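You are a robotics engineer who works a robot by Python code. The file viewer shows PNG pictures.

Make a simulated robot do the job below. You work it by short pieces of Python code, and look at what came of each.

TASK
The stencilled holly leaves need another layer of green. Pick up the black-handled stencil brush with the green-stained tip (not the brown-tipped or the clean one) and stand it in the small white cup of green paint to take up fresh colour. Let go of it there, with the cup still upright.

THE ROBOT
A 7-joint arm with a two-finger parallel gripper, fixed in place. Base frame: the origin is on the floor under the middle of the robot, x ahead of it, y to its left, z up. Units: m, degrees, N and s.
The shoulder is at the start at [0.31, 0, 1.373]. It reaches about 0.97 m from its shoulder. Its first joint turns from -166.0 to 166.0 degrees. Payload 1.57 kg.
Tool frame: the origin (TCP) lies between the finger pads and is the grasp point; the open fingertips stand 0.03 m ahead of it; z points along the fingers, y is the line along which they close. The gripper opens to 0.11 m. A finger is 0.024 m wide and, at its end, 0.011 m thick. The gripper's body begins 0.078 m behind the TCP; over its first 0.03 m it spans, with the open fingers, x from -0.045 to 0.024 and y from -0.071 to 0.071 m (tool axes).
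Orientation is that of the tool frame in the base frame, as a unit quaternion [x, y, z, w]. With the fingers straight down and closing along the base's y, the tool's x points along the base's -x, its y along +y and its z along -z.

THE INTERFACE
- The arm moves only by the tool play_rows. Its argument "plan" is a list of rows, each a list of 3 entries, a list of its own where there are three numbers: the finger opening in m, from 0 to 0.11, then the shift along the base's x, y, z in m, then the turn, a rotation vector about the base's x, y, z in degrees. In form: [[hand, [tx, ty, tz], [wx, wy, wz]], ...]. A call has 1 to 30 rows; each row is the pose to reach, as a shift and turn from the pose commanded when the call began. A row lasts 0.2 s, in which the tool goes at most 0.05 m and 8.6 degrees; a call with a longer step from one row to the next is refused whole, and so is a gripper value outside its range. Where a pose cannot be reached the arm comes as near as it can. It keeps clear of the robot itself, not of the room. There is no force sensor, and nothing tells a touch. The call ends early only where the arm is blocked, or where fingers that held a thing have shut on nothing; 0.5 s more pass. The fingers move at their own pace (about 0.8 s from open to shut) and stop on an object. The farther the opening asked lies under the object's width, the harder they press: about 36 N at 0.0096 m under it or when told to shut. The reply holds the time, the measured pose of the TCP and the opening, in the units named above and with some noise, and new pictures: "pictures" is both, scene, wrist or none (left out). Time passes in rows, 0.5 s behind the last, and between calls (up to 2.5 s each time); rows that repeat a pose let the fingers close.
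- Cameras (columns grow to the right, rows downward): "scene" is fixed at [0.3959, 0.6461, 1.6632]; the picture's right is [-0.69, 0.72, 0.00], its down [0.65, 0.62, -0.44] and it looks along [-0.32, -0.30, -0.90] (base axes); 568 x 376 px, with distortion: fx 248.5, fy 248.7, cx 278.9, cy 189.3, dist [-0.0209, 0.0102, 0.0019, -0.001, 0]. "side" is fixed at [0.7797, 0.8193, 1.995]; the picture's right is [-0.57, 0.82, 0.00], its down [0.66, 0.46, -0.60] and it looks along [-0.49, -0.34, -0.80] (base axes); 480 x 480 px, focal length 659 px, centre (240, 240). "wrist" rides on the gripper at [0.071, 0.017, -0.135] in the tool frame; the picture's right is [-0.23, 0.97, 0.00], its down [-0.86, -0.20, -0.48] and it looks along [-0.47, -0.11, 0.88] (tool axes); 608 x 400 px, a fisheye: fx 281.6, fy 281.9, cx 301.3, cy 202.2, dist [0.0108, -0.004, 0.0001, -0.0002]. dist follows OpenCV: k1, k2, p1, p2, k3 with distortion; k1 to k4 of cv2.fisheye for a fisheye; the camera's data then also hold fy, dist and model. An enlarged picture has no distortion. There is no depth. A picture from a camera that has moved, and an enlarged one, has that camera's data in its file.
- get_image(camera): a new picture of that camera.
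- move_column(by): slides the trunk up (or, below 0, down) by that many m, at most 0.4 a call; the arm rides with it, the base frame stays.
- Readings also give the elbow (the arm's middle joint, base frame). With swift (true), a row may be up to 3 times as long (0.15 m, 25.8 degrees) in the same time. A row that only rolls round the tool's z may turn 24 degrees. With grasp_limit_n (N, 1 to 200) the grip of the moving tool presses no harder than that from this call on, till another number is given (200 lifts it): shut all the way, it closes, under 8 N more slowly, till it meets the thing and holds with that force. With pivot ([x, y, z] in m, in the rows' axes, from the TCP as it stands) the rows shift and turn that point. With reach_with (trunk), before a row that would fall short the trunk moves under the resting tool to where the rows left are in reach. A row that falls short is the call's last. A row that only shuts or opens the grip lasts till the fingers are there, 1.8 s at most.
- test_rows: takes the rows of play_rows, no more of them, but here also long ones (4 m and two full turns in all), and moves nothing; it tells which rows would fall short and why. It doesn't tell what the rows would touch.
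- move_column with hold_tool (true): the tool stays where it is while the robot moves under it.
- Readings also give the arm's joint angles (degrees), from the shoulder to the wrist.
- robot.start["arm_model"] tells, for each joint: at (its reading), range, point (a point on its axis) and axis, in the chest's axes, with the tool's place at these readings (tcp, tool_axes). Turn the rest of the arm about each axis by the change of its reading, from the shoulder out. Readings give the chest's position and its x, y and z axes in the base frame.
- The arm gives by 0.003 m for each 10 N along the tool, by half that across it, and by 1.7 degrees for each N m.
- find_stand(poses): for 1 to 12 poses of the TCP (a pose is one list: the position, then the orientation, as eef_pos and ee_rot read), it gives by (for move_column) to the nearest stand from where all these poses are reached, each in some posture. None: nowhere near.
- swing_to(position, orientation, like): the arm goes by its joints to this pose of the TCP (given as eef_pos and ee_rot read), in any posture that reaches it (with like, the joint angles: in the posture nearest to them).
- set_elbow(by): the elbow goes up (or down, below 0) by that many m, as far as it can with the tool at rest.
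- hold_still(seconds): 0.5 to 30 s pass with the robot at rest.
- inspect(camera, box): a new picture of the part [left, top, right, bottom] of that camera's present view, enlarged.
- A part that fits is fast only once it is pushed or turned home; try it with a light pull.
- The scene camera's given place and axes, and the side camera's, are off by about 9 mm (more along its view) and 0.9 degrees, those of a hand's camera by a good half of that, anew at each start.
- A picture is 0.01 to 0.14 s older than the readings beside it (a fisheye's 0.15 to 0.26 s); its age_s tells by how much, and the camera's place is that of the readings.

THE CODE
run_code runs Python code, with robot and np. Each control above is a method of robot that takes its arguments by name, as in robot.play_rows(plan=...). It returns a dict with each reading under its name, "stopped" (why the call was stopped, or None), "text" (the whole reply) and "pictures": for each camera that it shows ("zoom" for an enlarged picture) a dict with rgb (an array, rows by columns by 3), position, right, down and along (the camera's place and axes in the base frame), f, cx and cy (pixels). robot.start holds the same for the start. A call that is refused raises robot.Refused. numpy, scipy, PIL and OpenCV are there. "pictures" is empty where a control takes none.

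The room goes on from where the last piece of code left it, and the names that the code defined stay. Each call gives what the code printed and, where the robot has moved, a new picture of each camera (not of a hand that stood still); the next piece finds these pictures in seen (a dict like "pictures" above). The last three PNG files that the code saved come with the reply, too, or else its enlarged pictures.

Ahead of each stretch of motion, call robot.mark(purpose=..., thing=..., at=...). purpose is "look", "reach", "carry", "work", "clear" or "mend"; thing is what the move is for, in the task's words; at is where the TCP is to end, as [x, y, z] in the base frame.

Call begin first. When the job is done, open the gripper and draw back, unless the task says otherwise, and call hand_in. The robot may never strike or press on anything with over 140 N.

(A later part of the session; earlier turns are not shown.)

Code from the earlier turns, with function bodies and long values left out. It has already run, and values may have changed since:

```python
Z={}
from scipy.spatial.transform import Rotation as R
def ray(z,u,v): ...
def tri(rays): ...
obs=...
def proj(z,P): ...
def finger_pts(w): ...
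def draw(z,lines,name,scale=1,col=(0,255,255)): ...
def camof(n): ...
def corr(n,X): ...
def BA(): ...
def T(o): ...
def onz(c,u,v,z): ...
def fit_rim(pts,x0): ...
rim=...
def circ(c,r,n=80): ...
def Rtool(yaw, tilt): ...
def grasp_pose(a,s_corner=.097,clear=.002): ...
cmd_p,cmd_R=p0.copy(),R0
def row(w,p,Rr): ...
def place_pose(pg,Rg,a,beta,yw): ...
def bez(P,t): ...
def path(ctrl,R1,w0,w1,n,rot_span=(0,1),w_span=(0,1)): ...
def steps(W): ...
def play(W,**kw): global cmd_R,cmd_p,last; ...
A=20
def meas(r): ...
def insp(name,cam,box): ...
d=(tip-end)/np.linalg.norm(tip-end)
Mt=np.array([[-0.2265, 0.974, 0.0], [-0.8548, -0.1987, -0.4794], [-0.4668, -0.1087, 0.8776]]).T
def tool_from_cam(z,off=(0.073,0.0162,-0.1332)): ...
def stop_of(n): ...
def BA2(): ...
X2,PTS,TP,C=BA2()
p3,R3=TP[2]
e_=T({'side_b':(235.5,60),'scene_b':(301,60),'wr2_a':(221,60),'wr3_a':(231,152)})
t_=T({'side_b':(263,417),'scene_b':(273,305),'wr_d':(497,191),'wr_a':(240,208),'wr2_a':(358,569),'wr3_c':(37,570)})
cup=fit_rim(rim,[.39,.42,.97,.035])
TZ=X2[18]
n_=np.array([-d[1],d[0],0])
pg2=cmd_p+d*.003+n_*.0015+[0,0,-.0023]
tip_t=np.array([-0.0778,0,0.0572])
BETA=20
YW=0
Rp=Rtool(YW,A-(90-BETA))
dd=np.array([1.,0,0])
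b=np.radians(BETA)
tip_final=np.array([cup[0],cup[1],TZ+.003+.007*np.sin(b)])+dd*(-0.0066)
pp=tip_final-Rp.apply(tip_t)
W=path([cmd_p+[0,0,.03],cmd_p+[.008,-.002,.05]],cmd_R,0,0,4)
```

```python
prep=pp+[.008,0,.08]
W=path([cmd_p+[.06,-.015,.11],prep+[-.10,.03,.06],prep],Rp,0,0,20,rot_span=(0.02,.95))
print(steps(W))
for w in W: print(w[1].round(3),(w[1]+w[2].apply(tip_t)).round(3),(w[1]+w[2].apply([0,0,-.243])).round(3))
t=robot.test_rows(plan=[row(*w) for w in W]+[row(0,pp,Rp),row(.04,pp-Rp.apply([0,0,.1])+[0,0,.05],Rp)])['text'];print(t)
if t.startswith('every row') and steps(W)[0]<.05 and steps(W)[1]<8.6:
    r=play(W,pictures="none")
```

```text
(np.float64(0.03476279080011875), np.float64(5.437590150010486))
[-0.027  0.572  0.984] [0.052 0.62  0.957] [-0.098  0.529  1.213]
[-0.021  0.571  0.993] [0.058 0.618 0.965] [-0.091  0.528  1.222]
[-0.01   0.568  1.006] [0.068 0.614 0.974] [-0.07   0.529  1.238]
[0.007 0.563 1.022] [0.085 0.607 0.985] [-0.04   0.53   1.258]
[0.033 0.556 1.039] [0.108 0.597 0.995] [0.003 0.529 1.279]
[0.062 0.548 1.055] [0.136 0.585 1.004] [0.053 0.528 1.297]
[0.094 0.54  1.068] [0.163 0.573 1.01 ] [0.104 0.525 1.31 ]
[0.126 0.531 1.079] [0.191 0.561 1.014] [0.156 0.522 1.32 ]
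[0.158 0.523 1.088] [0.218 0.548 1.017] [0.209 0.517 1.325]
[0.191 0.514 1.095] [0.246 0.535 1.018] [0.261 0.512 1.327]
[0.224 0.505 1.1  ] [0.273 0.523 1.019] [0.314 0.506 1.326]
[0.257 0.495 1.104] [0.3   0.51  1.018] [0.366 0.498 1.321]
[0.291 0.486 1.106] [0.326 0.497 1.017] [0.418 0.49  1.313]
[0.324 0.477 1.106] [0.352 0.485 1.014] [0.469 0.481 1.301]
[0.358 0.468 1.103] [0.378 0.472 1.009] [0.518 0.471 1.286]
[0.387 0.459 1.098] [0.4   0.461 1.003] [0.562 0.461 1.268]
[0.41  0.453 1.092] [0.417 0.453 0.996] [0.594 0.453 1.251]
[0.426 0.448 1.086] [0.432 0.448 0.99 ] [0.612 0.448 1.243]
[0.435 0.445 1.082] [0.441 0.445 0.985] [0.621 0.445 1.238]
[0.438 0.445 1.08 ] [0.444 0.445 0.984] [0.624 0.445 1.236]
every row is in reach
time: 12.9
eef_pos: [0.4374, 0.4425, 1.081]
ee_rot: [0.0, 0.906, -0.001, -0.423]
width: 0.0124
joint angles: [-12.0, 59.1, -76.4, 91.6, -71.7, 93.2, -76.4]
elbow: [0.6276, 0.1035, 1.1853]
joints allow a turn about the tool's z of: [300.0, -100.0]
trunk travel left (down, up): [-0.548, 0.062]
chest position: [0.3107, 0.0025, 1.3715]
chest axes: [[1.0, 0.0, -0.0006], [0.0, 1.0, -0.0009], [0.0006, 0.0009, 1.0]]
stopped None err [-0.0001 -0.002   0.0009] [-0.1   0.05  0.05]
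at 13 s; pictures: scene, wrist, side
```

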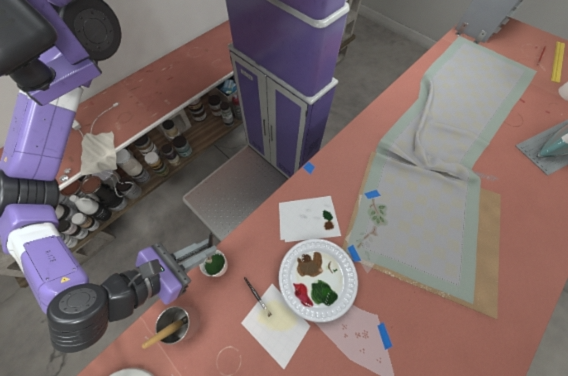

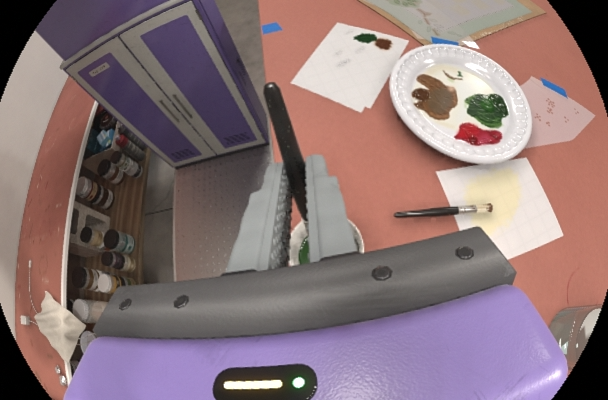

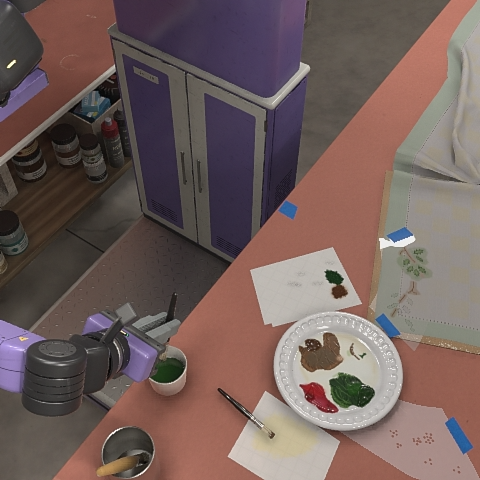

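```python
insp('wr6_a','wrist',[270,180,380,290]);insp('side_6','side',[115,285,230,400]);insp('scene_6','scene',[180,222,245,287])
p6,R6=meas(last)
def wcam(n,pp_,RR):
    M=RR.as_matrix()@Mt;c=X2[12:18];M2=M@R.from_rotvec(c[3:]).as_matrix()
    return dict(Z[n],position=pp_+RR.apply([.071,.017,-.135])+M@c[:3],right=M2[:,0],down=M2[:,1],along=M2[:,2])
print(tool_from_cam(Z['wr6_a'],(.071,.017,-.135))[0])
p6=(p6+tool_from_cam(Z['wr6_a'],(.071,.017,-.135))[0])/2
C['wr6_a']=wcam('wr6_a',p6,R6)
for n in('side_6','scene_6'):C[n]=corr(n,X2)
end_t=tip_t+0.150*np.array([np.cos(np.radians(20)),0,-np.sin(np.radians(20))])
L=[p6+R6.apply(l) for l in finger_pts(.0124)]+[p6+R6.apply([tip_t,end_t]),circ(cup[:3],cup[3])]
draw(C['wr6_a'],L,'o1.png');draw(C['side_6'],L,'o2.png',2);draw(C['scene_6'],L,'o3.png',2);
```

```text
wr6_a {'position': array([0.494 , 0.4597, 1.2217]), 'right': array([ 0.1451,  0.9738, -0.1748]), 'down': array([ 0.9165, -0.1989, -0.3471]), 'along': array([-0.3728, -0.1098, -0.9214]), 'f': 1477.6, 'cx': 169.8, 'cy': 119.7, 'age_s': 0.187} (608, 608, 3)
side_6 {'position': array([0.7797, 0.8193, 1.995 ]), 'right': array([-0.5723,  0.82  ,  0.    ]), 'down': array([ 0.6586,  0.4596, -0.5959]), 'along': array([-0.4886, -0.341 , -0.8031]), 'f': 2752.3, 'cx': 521.7, 'cy': -187.8, 'age_s': 0.029} (480, 480, 3)
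scene_6 {'position': array([0.3959, 0.6461, 1.6632]), 'right': array([-0.6895,  0.7243,  0.    ]), 'down': array([ 0.6507,  0.6195, -0.439 ]), 'along': array([-0.3179, -0.3027, -0.8985]), 'f': 1437.5, 'cx': 668.8, 'cy': -189.1, 'age_s': 0.039} (377, 568, 3)
[0.43612931 0.4425196  1.08059431]
at 13 s; pictures: o1.png, o2.png, o3.png
```

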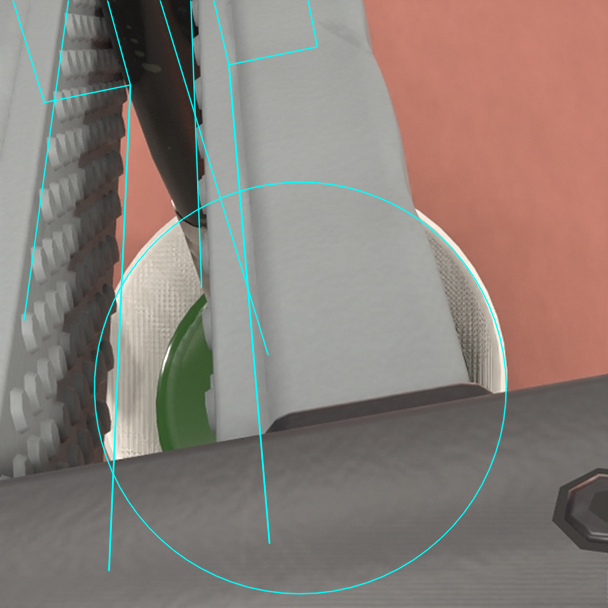

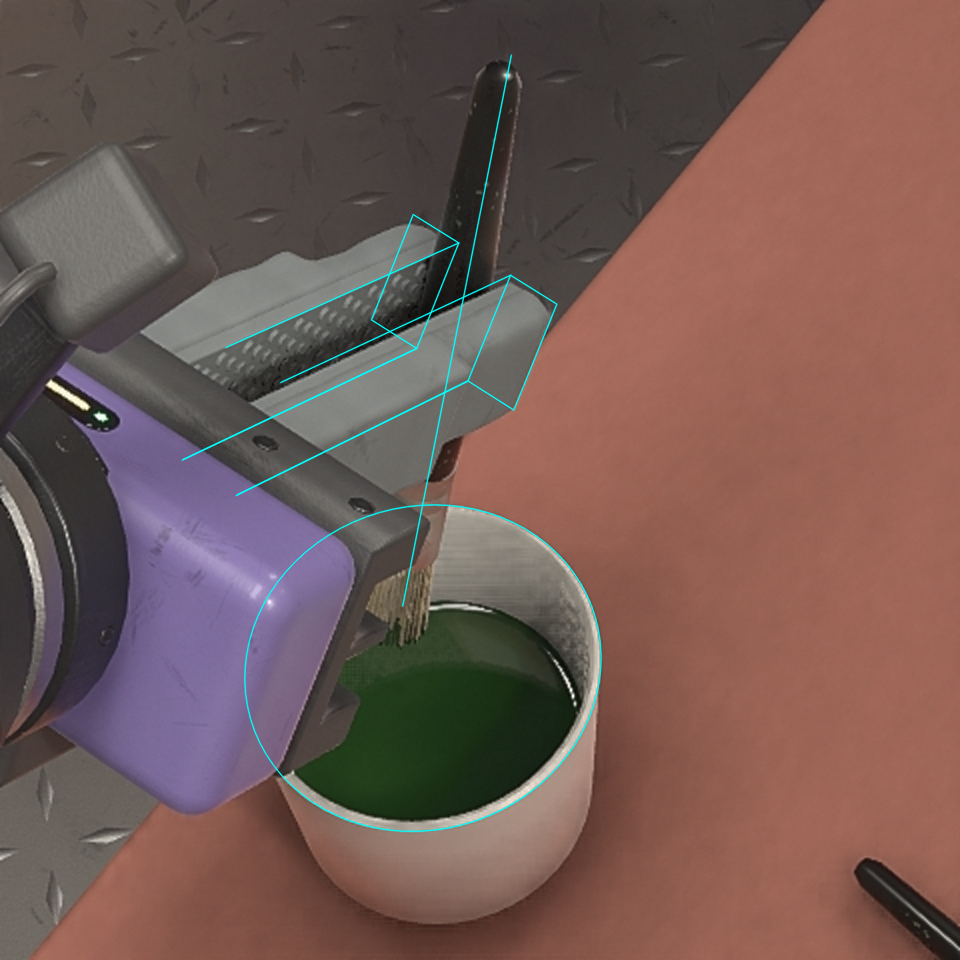

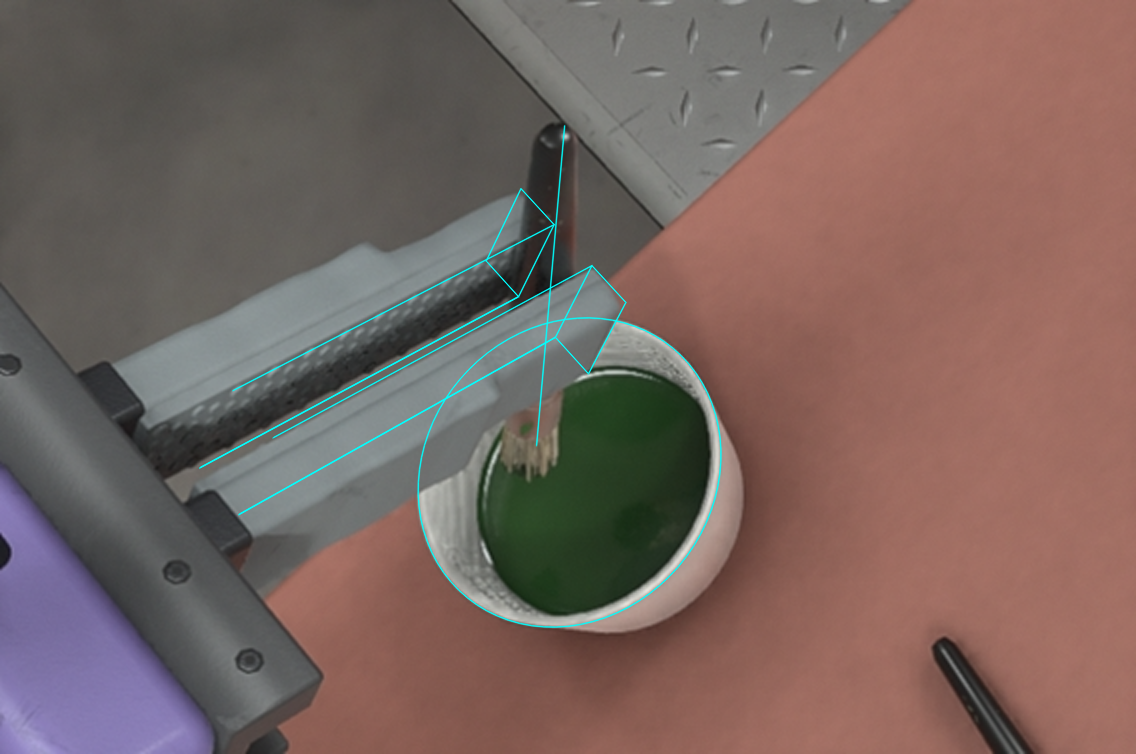

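```python
insp('wr6_b','wrist',[215,65,385,260]);C['wr6_b']=wcam('wr6_b',p6,R6)
insp('side_6b','side',[135,330,195,390]);C['side_6b']=corr('side_6b',X2)
e6=T({'wr6_b':(212,80),'side_6':(250,35.5),'scene_6':(277,66.5)});print('end',e6,p6+R6.apply(end_t))
print('tip est',e6[0]+R6.apply(tip_t-end_t))
# cup: outer foot and floor edge seen through the paint
for c,uv in [('side_c',(250,394)),('side_c',(320,373)),('side_c',(180,370)),('wr_c',(275,234)),('wr_c',(200,258)),('scene_c',(376,205))]:
    print('foot r',np.linalg.norm(onz(c,*uv,TZ)[:2]-cup[:2]).round(4))
for hh in (0,.002,.004,.006): print(hh,np.linalg.norm(onz('side_c',255,207,TZ+hh)[:2]-cup[:2]).round(4))
for hh in (.015,.02,.025,.03): print('paint',hh,np.linalg.norm(onz('side_c',255,162,TZ+hh)[:2]-cup[:2]).round(4))
```

```text
wr6_b {'position': array([0.494 , 0.4597, 1.2217]), 'right': array([ 0.1451,  0.9738, -0.1748]), 'down': array([ 0.9165, -0.1989, -0.3471]), 'along': array([-0.3728, -0.1098, -0.9214]), 'f': 799.3, 'cx': 308.2, 'cy': 436.4, 'age_s': 0.187} (608, 608, 3)
side_6b {'position': array([0.7797, 0.8193, 1.995 ]), 'right': array([-0.5723,  0.82  ,  0.    ]), 'down': array([ 0.6586,  0.4596, -0.5959]), 'along': array([-0.4886, -0.341 , -0.8031]), 'f': 5275.2, 'cx': 840.0, 'cy': -720.0, 'age_s': 0.029} (480, 480, 3)
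end (array([0.3945, 0.4424, 1.1247]), array([0.0004, 0.0008, 0.0006])) [0.39169523 0.44255255 1.12542823]
tip est [0.44566887 0.44218774 0.98369751]
foot r 0.03
foot r 0.0311
foot r 0.0305
foot r 0.0294
foot r 0.0296
foot r 0.0307
0 0.0293
0.002 0.0283
0.004 0.0274
0.006 0.0264
paint 0.015 0.0367
paint 0.02 0.0342
paint 0.025 0.0318
paint 0.03 0.0293
at 13 s; pictures: wr6_b.png, side_6b.png
```

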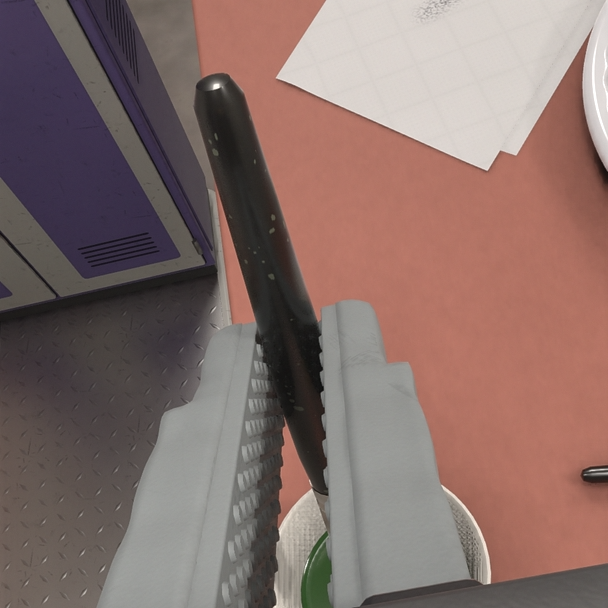

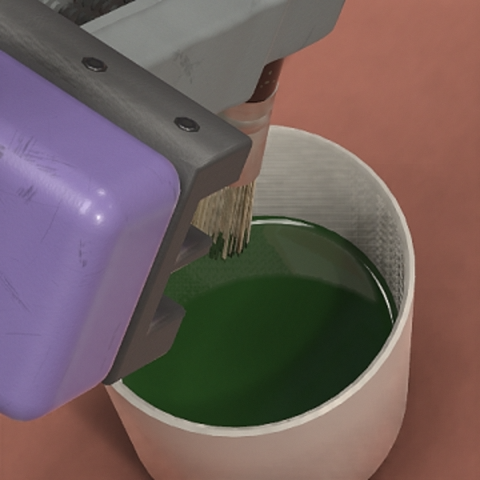

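```python
pf=cmd_p+[-.0086,.0022,-.0785]
robot.mark(purpose="carry",thing="green-tipped stencil brush into the small white cup of green paint",at=[float(v) for v in pf])
W=path([cmd_p+[-.001,.002,-.05],pf],Rp,0,0,9)
r=play(W,pictures="none")
insp('wr7_a','wrist',[215,65,410,280]);insp('side_7','side',[125,310,215,400]);insp('scene_7','scene',[185,230,245,285]);
```

```text
time: 14.9
eef_pos: [0.427, 0.4455, 1.0037]
ee_rot: [0.0, 0.906, 0.0, -0.423]
width: 0.0124
joint angles: [-12.3, 54.1, -81.0, 86.4, -76.8, 90.2, -83.4]
elbow: [0.6054, 0.1006, 1.1556]
joints allow a turn about the tool's z of: [300.0, -90.0]
trunk travel left (down, up): [-0.548, 0.062]
chest position: [0.3107, 0.0025, 1.3716]
chest axes: [[1.0, 0.0, -0.0006], [0.0, 1.0, -0.0009], [0.0006, 0.0009, 1.0]]
stopped None err [-0.0019 -0.0012  0.0021] [0.   0.05 0.  ]
wr7_a {'position': array([0.4841, 0.4612, 1.1448]), 'right': array([ 0.1478,  0.9738, -0.173 ]), 'down': array([ 0.917 , -0.2006, -0.345 ]), 'along': array([-0.3706, -0.1076, -0.9225]), 'f': 710.3, 'cx': 268.8, 'cy': 396.3, 'age_s': 0.193} (608, 608, 3)
side_7 {'position': array([0.7797, 0.8193, 1.995 ]), 'right': array([-0.5723,  0.82  ,  0.    ]), 'down': array([ 0.6586,  0.4596, -0.5959]), 'along': array([-0.4886, -0.341 , -0.8031]), 'f': 3516.8, 'cx': 613.3, 'cy': -373.3, 'age_s': 0.035} (480, 480, 3)
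scene_7 {'position': array([0.3959, 0.6461, 1.6632]), 'right': array([-0.6895,  0.7243,  0.    ]), 'down': array([ 0.6507,  0.6195, -0.439 ]), 'along': array([-0.3179, -0.3027, -0.8985]), 'f': 1697.6, 'cx': 721.2, 'cy': -277.8, 'age_s': 0.045} (377, 568, 3)
at 15 s; pictures: scene, wrist, side, wr7_a.png, side_7.png, scene_7.png
```

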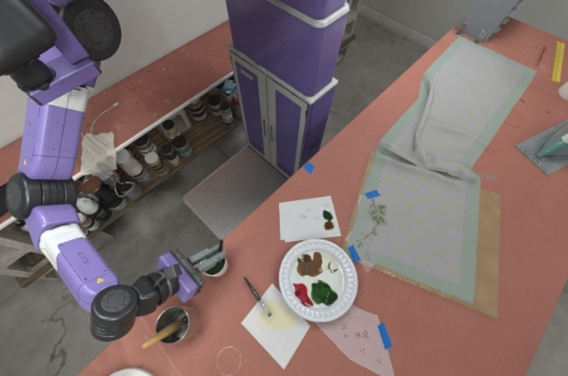

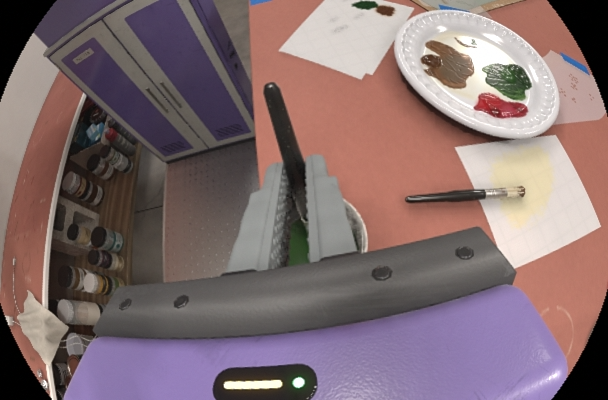

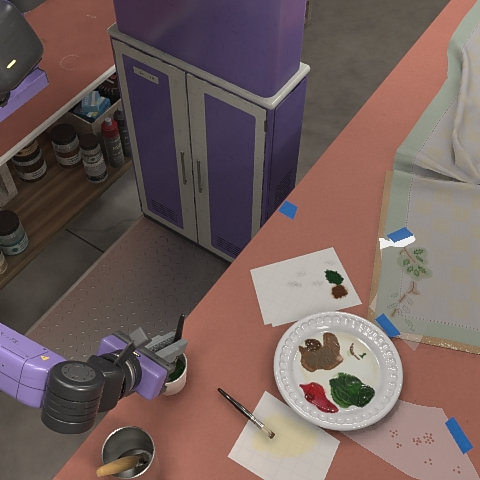

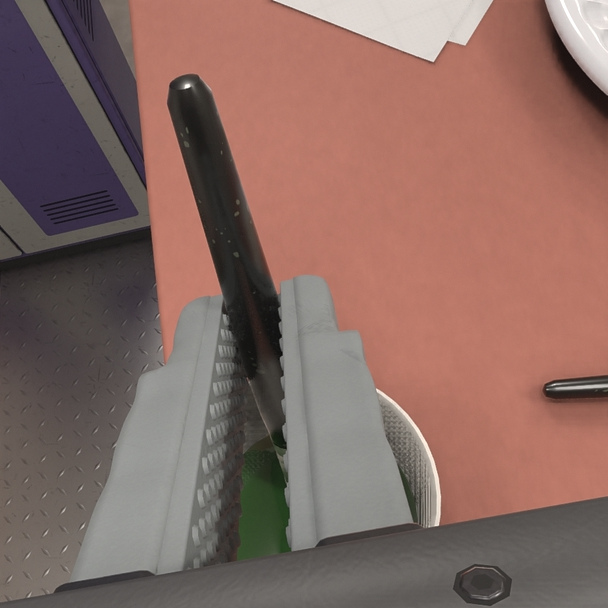

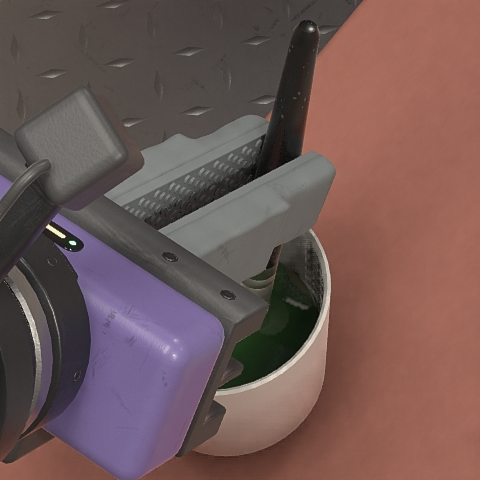

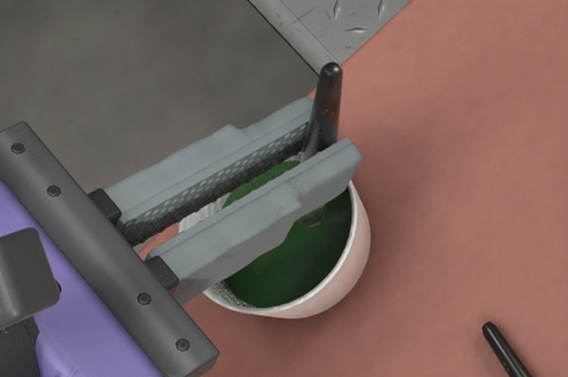

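```python
p7,R7=meas(last);p7=(p7+tool_from_cam(Z['wr7_a'],(.071,.017,-.135))[0])/2
C['wr7_a']=wcam('wr7_a',p7,R7)
for n in('side_7','scene_7'):C[n]=corr(n,X2)
e7=T({'wr7_a':(183.5,80.5),'side_7':(308,26),'scene_7':(331.5,68.5)});print(p7-p6,e7,e7[0]-e6[0])
print('tip',e7[0]+R7.apply(tip_t-end_t),(183.5-268.8)/710.3,(80.5-396.3)/710.3,(212-308.2)/799.3,(80-436.4)/799.3)
L=[np.array([e7[0],e7[0]+R7.apply(tip_t-end_t)]),circ(cup[:3],cup[3])]
draw(C['side_7'],L,'o2.png',2);draw(C['scene_7'],L,'o3.png',2);
```

```text
[-0.00998387  0.00241945 -0.07718831] (array([0.3856, 0.4449, 1.0484]), array([0.0003, 0.0007, 0.0005])) [-0.0089  0.0025 -0.0763]
tip [0.43676878 0.4449     0.90739732] -0.12009010277347602 -0.4446008728706181 -0.1203553108970349 -0.4458901538846491
at 15 s; pictures: o2.png, o3.png
```

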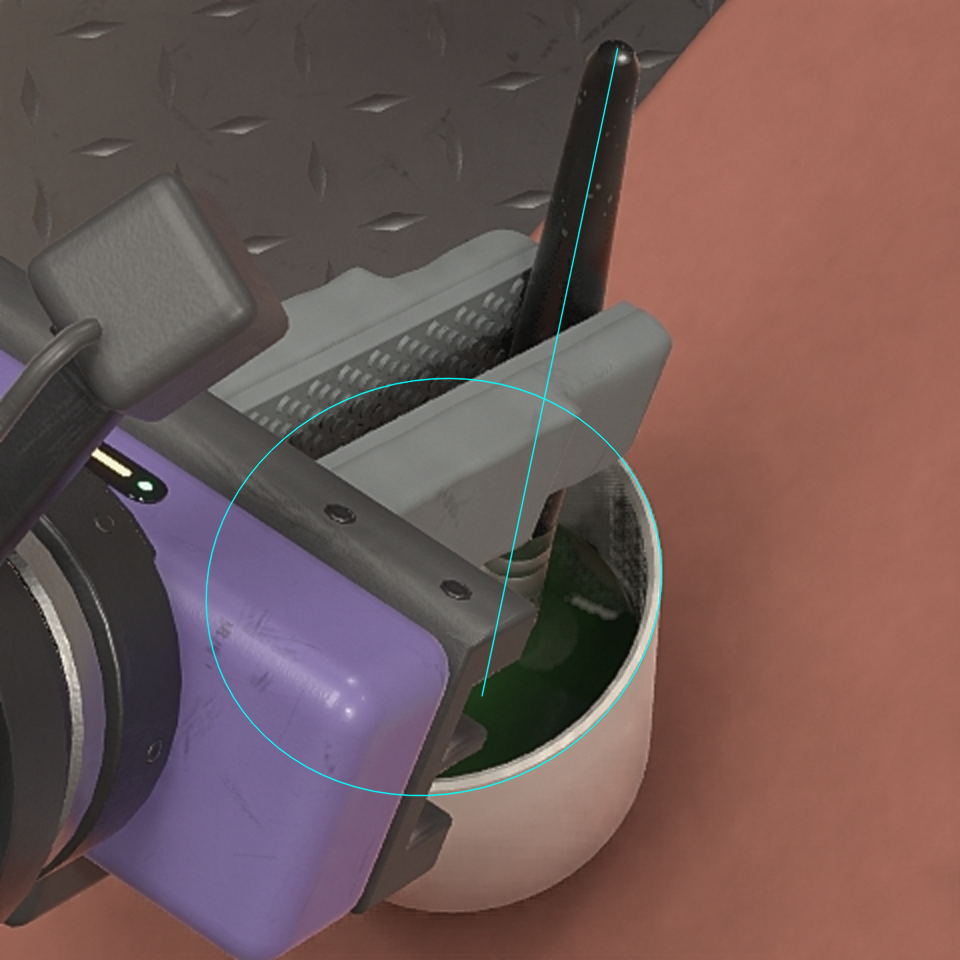

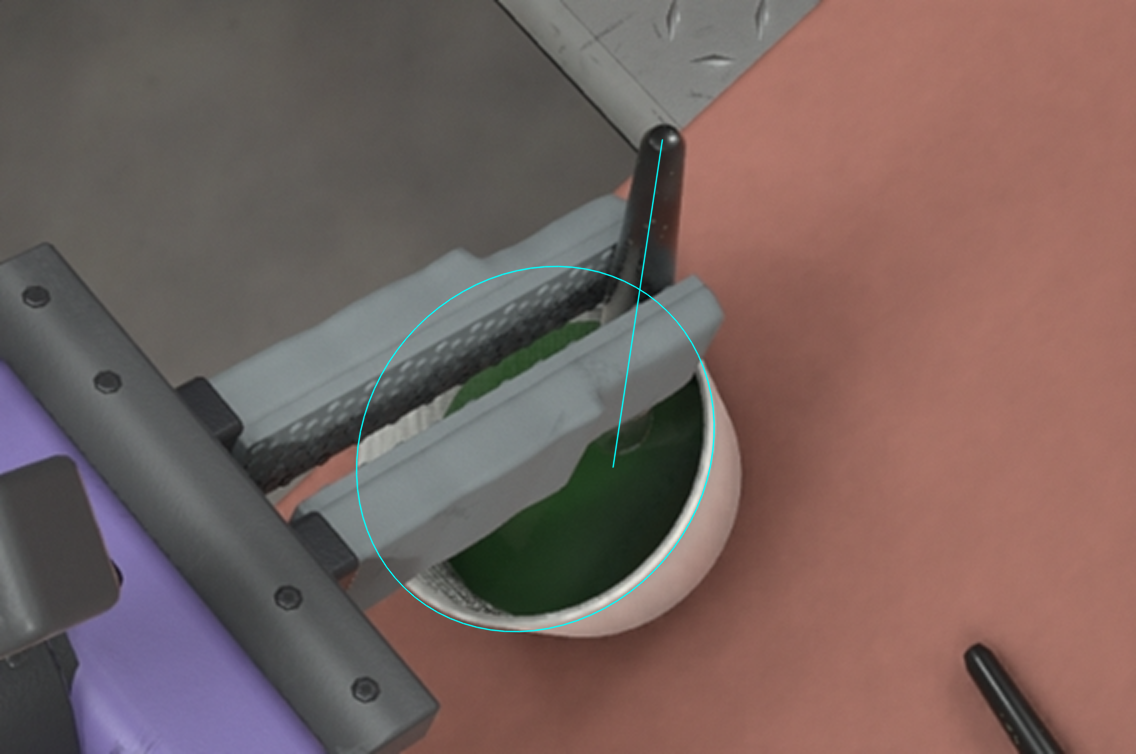

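```python
zt=Rp.apply([0,0,1]);pout=cmd_p-zt*.07+[0,0,.07]
robot.mark(purpose="clear",thing="green-tipped stencil brush standing in the small white cup",at=[float(v) for v in pout])
r=play([(.019,cmd_p,cmd_R),(.045,cmd_p,cmd_R)],pictures="none")
insp('wr8_a','wrist',[215,65,410,280]);insp('side_8','side',[125,310,215,400]);insp('scene_8','scene',[185,230,245,285]);
```

```text
time: 16.2
eef_pos: [0.4301, 0.4461, 1.0039]
ee_rot: [0.0, 0.906, 0.0, -0.423]
width: 0.0452
joint angles: [-12.3, 54.0, -81.0, 86.3, -76.9, 90.1, -83.5]
elbow: [0.6054, 0.1006, 1.1556]
joints allow a turn about the tool's z of: [300.0, -90.0]
trunk travel left (down, up): [-0.548, 0.062]
chest position: [0.3107, 0.0025, 1.3715]
chest axes: [[1.0, 0.0, -0.0006], [0.0, 1.0, -0.0009], [0.0006, 0.0009, 1.0]]
stopped None err [ 0.0012 -0.0006  0.0023] [0.   0.05 0.  ]
wr8_a {'position': array([0.4852, 0.4612, 1.1436]), 'right': array([ 0.1484,  0.9733, -0.1748]), 'down': array([ 0.9156, -0.2021, -0.3477]), 'along': array([-0.3737, -0.1084, -0.9212]), 'f': 710.3, 'cx': 268.8, 'cy': 396.3, 'age_s': 0.196} (608, 608, 3)
side_8 {'position': array([0.7797, 0.8193, 1.995 ]), 'right': array([-0.5723,  0.82  ,  0.    ]), 'down': array([ 0.6586,  0.4596, -0.5959]), 'along': array([-0.4886, -0.341 , -0.8031]), 'f': 3516.8, 'cx': 613.3, 'cy': -373.3, 'age_s': 0.038} (480, 480, 3)
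scene_8 {'position': array([0.3959, 0.6461, 1.6632]), 'right': array([-0.6895,  0.7243,  0.    ]), 'down': array([ 0.6507,  0.6195, -0.439 ]), 'along': array([-0.3179, -0.3027, -0.8985]), 'f': 1697.6, 'cx': 721.2, 'cy': -277.8, 'age_s': 0.049} (377, 568, 3)
at 16 s; pictures: scene, wrist, side, wr8_a.png, side_8.png, scene_8.png
```

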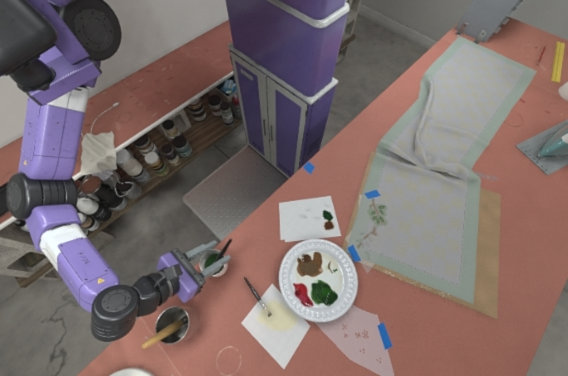

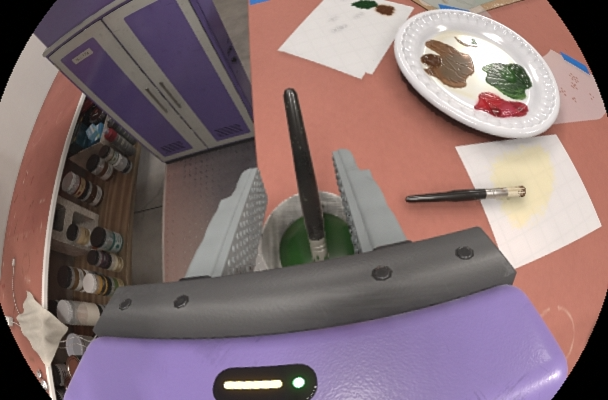

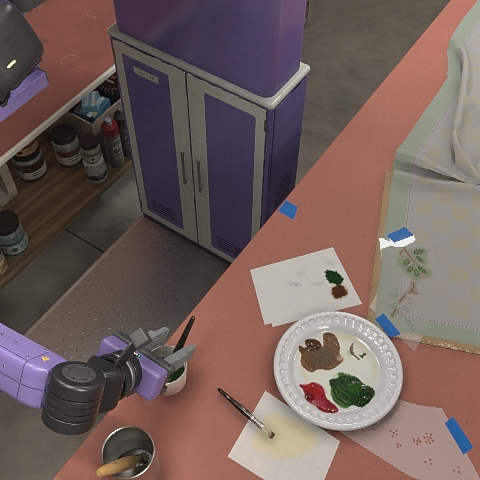

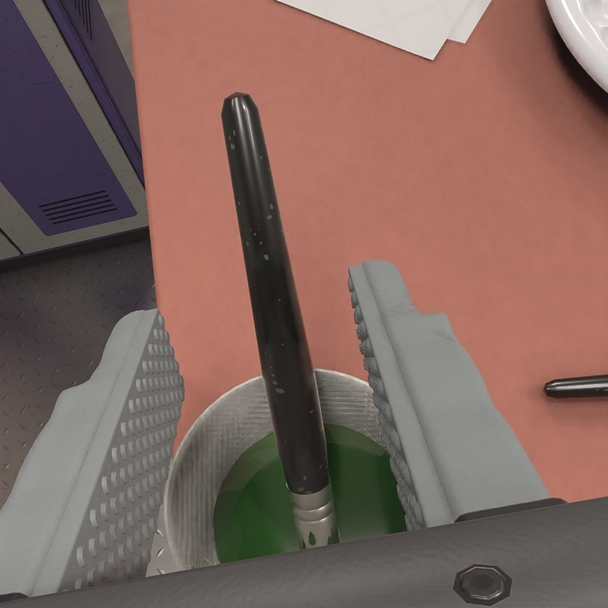

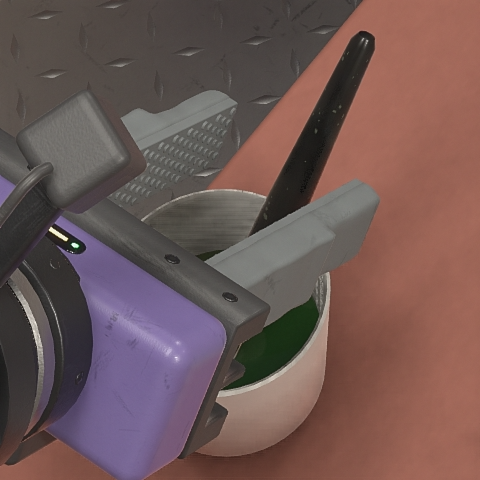

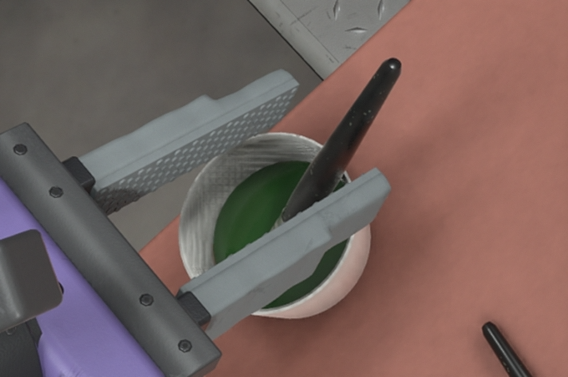

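```python
W=path([pout],cmd_R,.045,.11,7,w_span=(0.05,.9))
r=play(W,pictures="none")
insp('wr9_a','wrist',[255,130,385,260]);insp('side_9','side',[125,310,215,400]);insp('scene_9','scene',[185,230,245,285]);
p9,R9=meas(last);p9=(p9+tool_from_cam(Z['wr9_a'],(.071,.017,-.135))[0])/2
C['wr9_a']=wcam('wr9_a',p9,R9)
for n in('side_9','scene_9'):C[n]=corr(n,X2)
```

```text
time: 18.0
eef_pos: [0.4819, 0.4445, 1.1177]
ee_rot: [0.003, 0.906, 0.0, -0.422]
width: 0.1096
joint angles: [-12.3, 63.5, -72.7, 86.5, -67.9, 97.8, -78.4]
elbow: [0.6396, 0.1083, 1.214]
joints allow a turn about the tool's z of: [300.0, -90.0]
trunk travel left (down, up): [-0.548, 0.062]
chest position: [0.3107, 0.0025, 1.3713]
chest axes: [[1.0, 0.0, -0.0006], [0.0, 1.0, -0.0009], [0.0006, 0.0009, 1.0]]
stopped None err [-0.0006 -0.0022  0.0011] [-0.15 -0.05 -0.31]
wr9_a {'position': array([0.5402, 0.4614, 1.2577]), 'right': array([ 0.1516,  0.9726, -0.1762]), 'down': array([ 0.916 , -0.2052, -0.3446]), 'along': array([-0.3713, -0.1092, -0.922 ]), 'f': 1257.7, 'cx': 213.7, 'cy': 338.7, 'age_s': 0.202} (608, 608, 3)
side_9 {'position': array([0.7797, 0.8193, 1.995 ]), 'right': array([-0.5723,  0.82  ,  0.    ]), 'down': array([ 0.6586,  0.4596, -0.5959]), 'along': array([-0.4886, -0.341 , -0.8031]), 'f': 3516.8, 'cx': 613.3, 'cy': -373.3, 'age_s': 0.044} (480, 480, 3)
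scene_9 {'position': array([0.3959, 0.6461, 1.6632]), 'right': array([-0.6895,  0.7243,  0.    ]), 'down': array([ 0.6507,  0.6195, -0.439 ]), 'along': array([-0.3179, -0.3027, -0.8985]), 'f': 1697.6, 'cx': 721.2, 'cy': -277.8, 'age_s': 0.054} (377, 568, 3)
at 18 s; pictures: scene, wrist, side, wr9_a.png, side_9.png, scene_9.png
```

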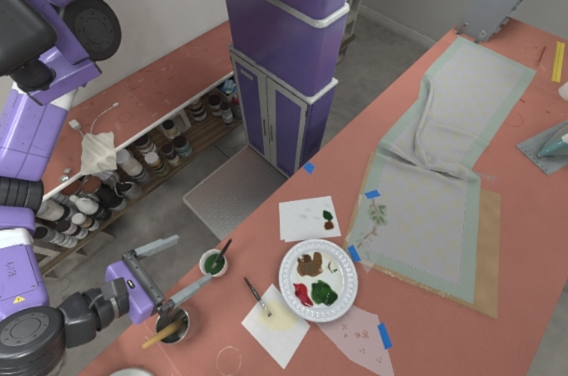

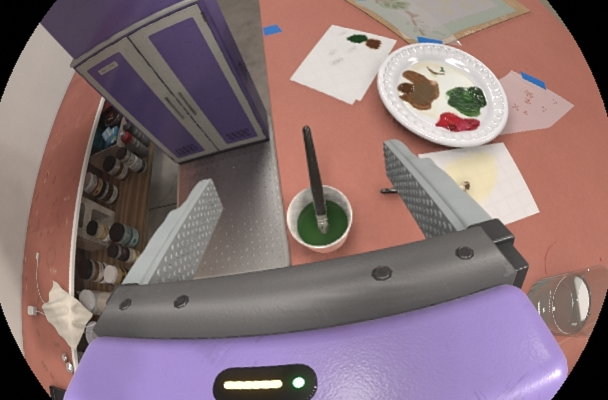

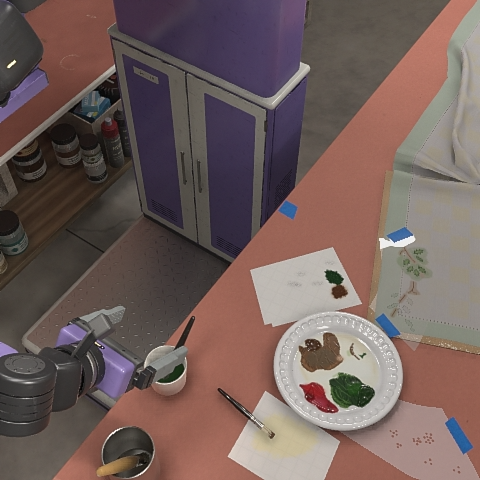

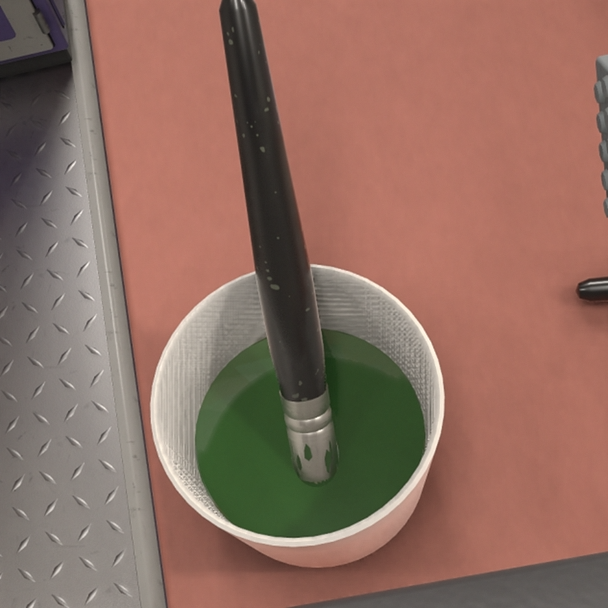

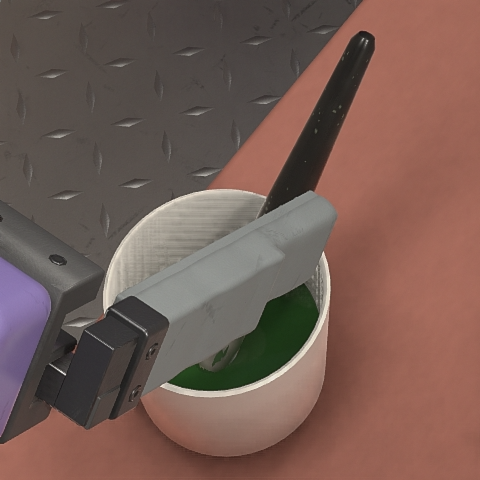

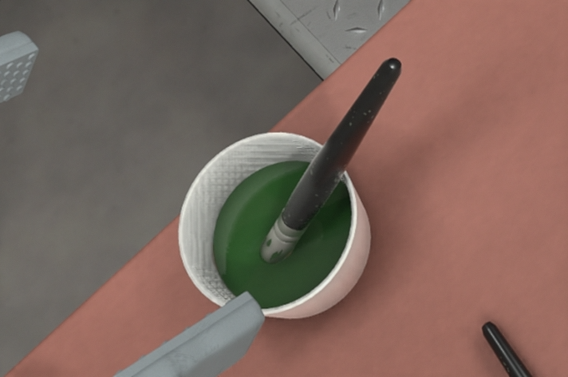

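```python
e9=T({'side_9':(365,35),'scene_9':(394.5,63),'wr9_a':(237,-6)})[0]
f9=T({'wr9_a':(304,395),'scene_9':(293,222)})[0]
ax=(f9-e9)/np.linalg.norm(f9-e9);print(e9,f9,'lean',np.degrees(np.arccos(-ax[2])),'tip',e9+ax*.15,'table',TZ)
fit_rim({'wr9_a':[(151,408),(300,263),(444,398),(295,547)],'scene_9':[(178,236),(281,131),(357,214),(268,317)],'side_9':[(103,303),(228,189),(330,285),(212,397)]},cup);print(cup)
```

```text
[0.367  0.4519 1.0226] [0.4356 0.4472 0.9447] lean 41.434218836797506 tip [0.4660318  0.44511502 0.9101426 ] table 0.8983389962667688
[0.4422 0.4451 0.9613 0.0362] [-0.1  0.9 -0.2 -0.5 -0.1  0.7 -0.2  0.5  0.2 -0.8 -0.7  0.3]
[0.44229783 0.44453234 0.95930203 0.03611185]
at 18 s; pictures: none, as the robot has not moved
```

Request:
hand_in()

```text
Handed in.
```

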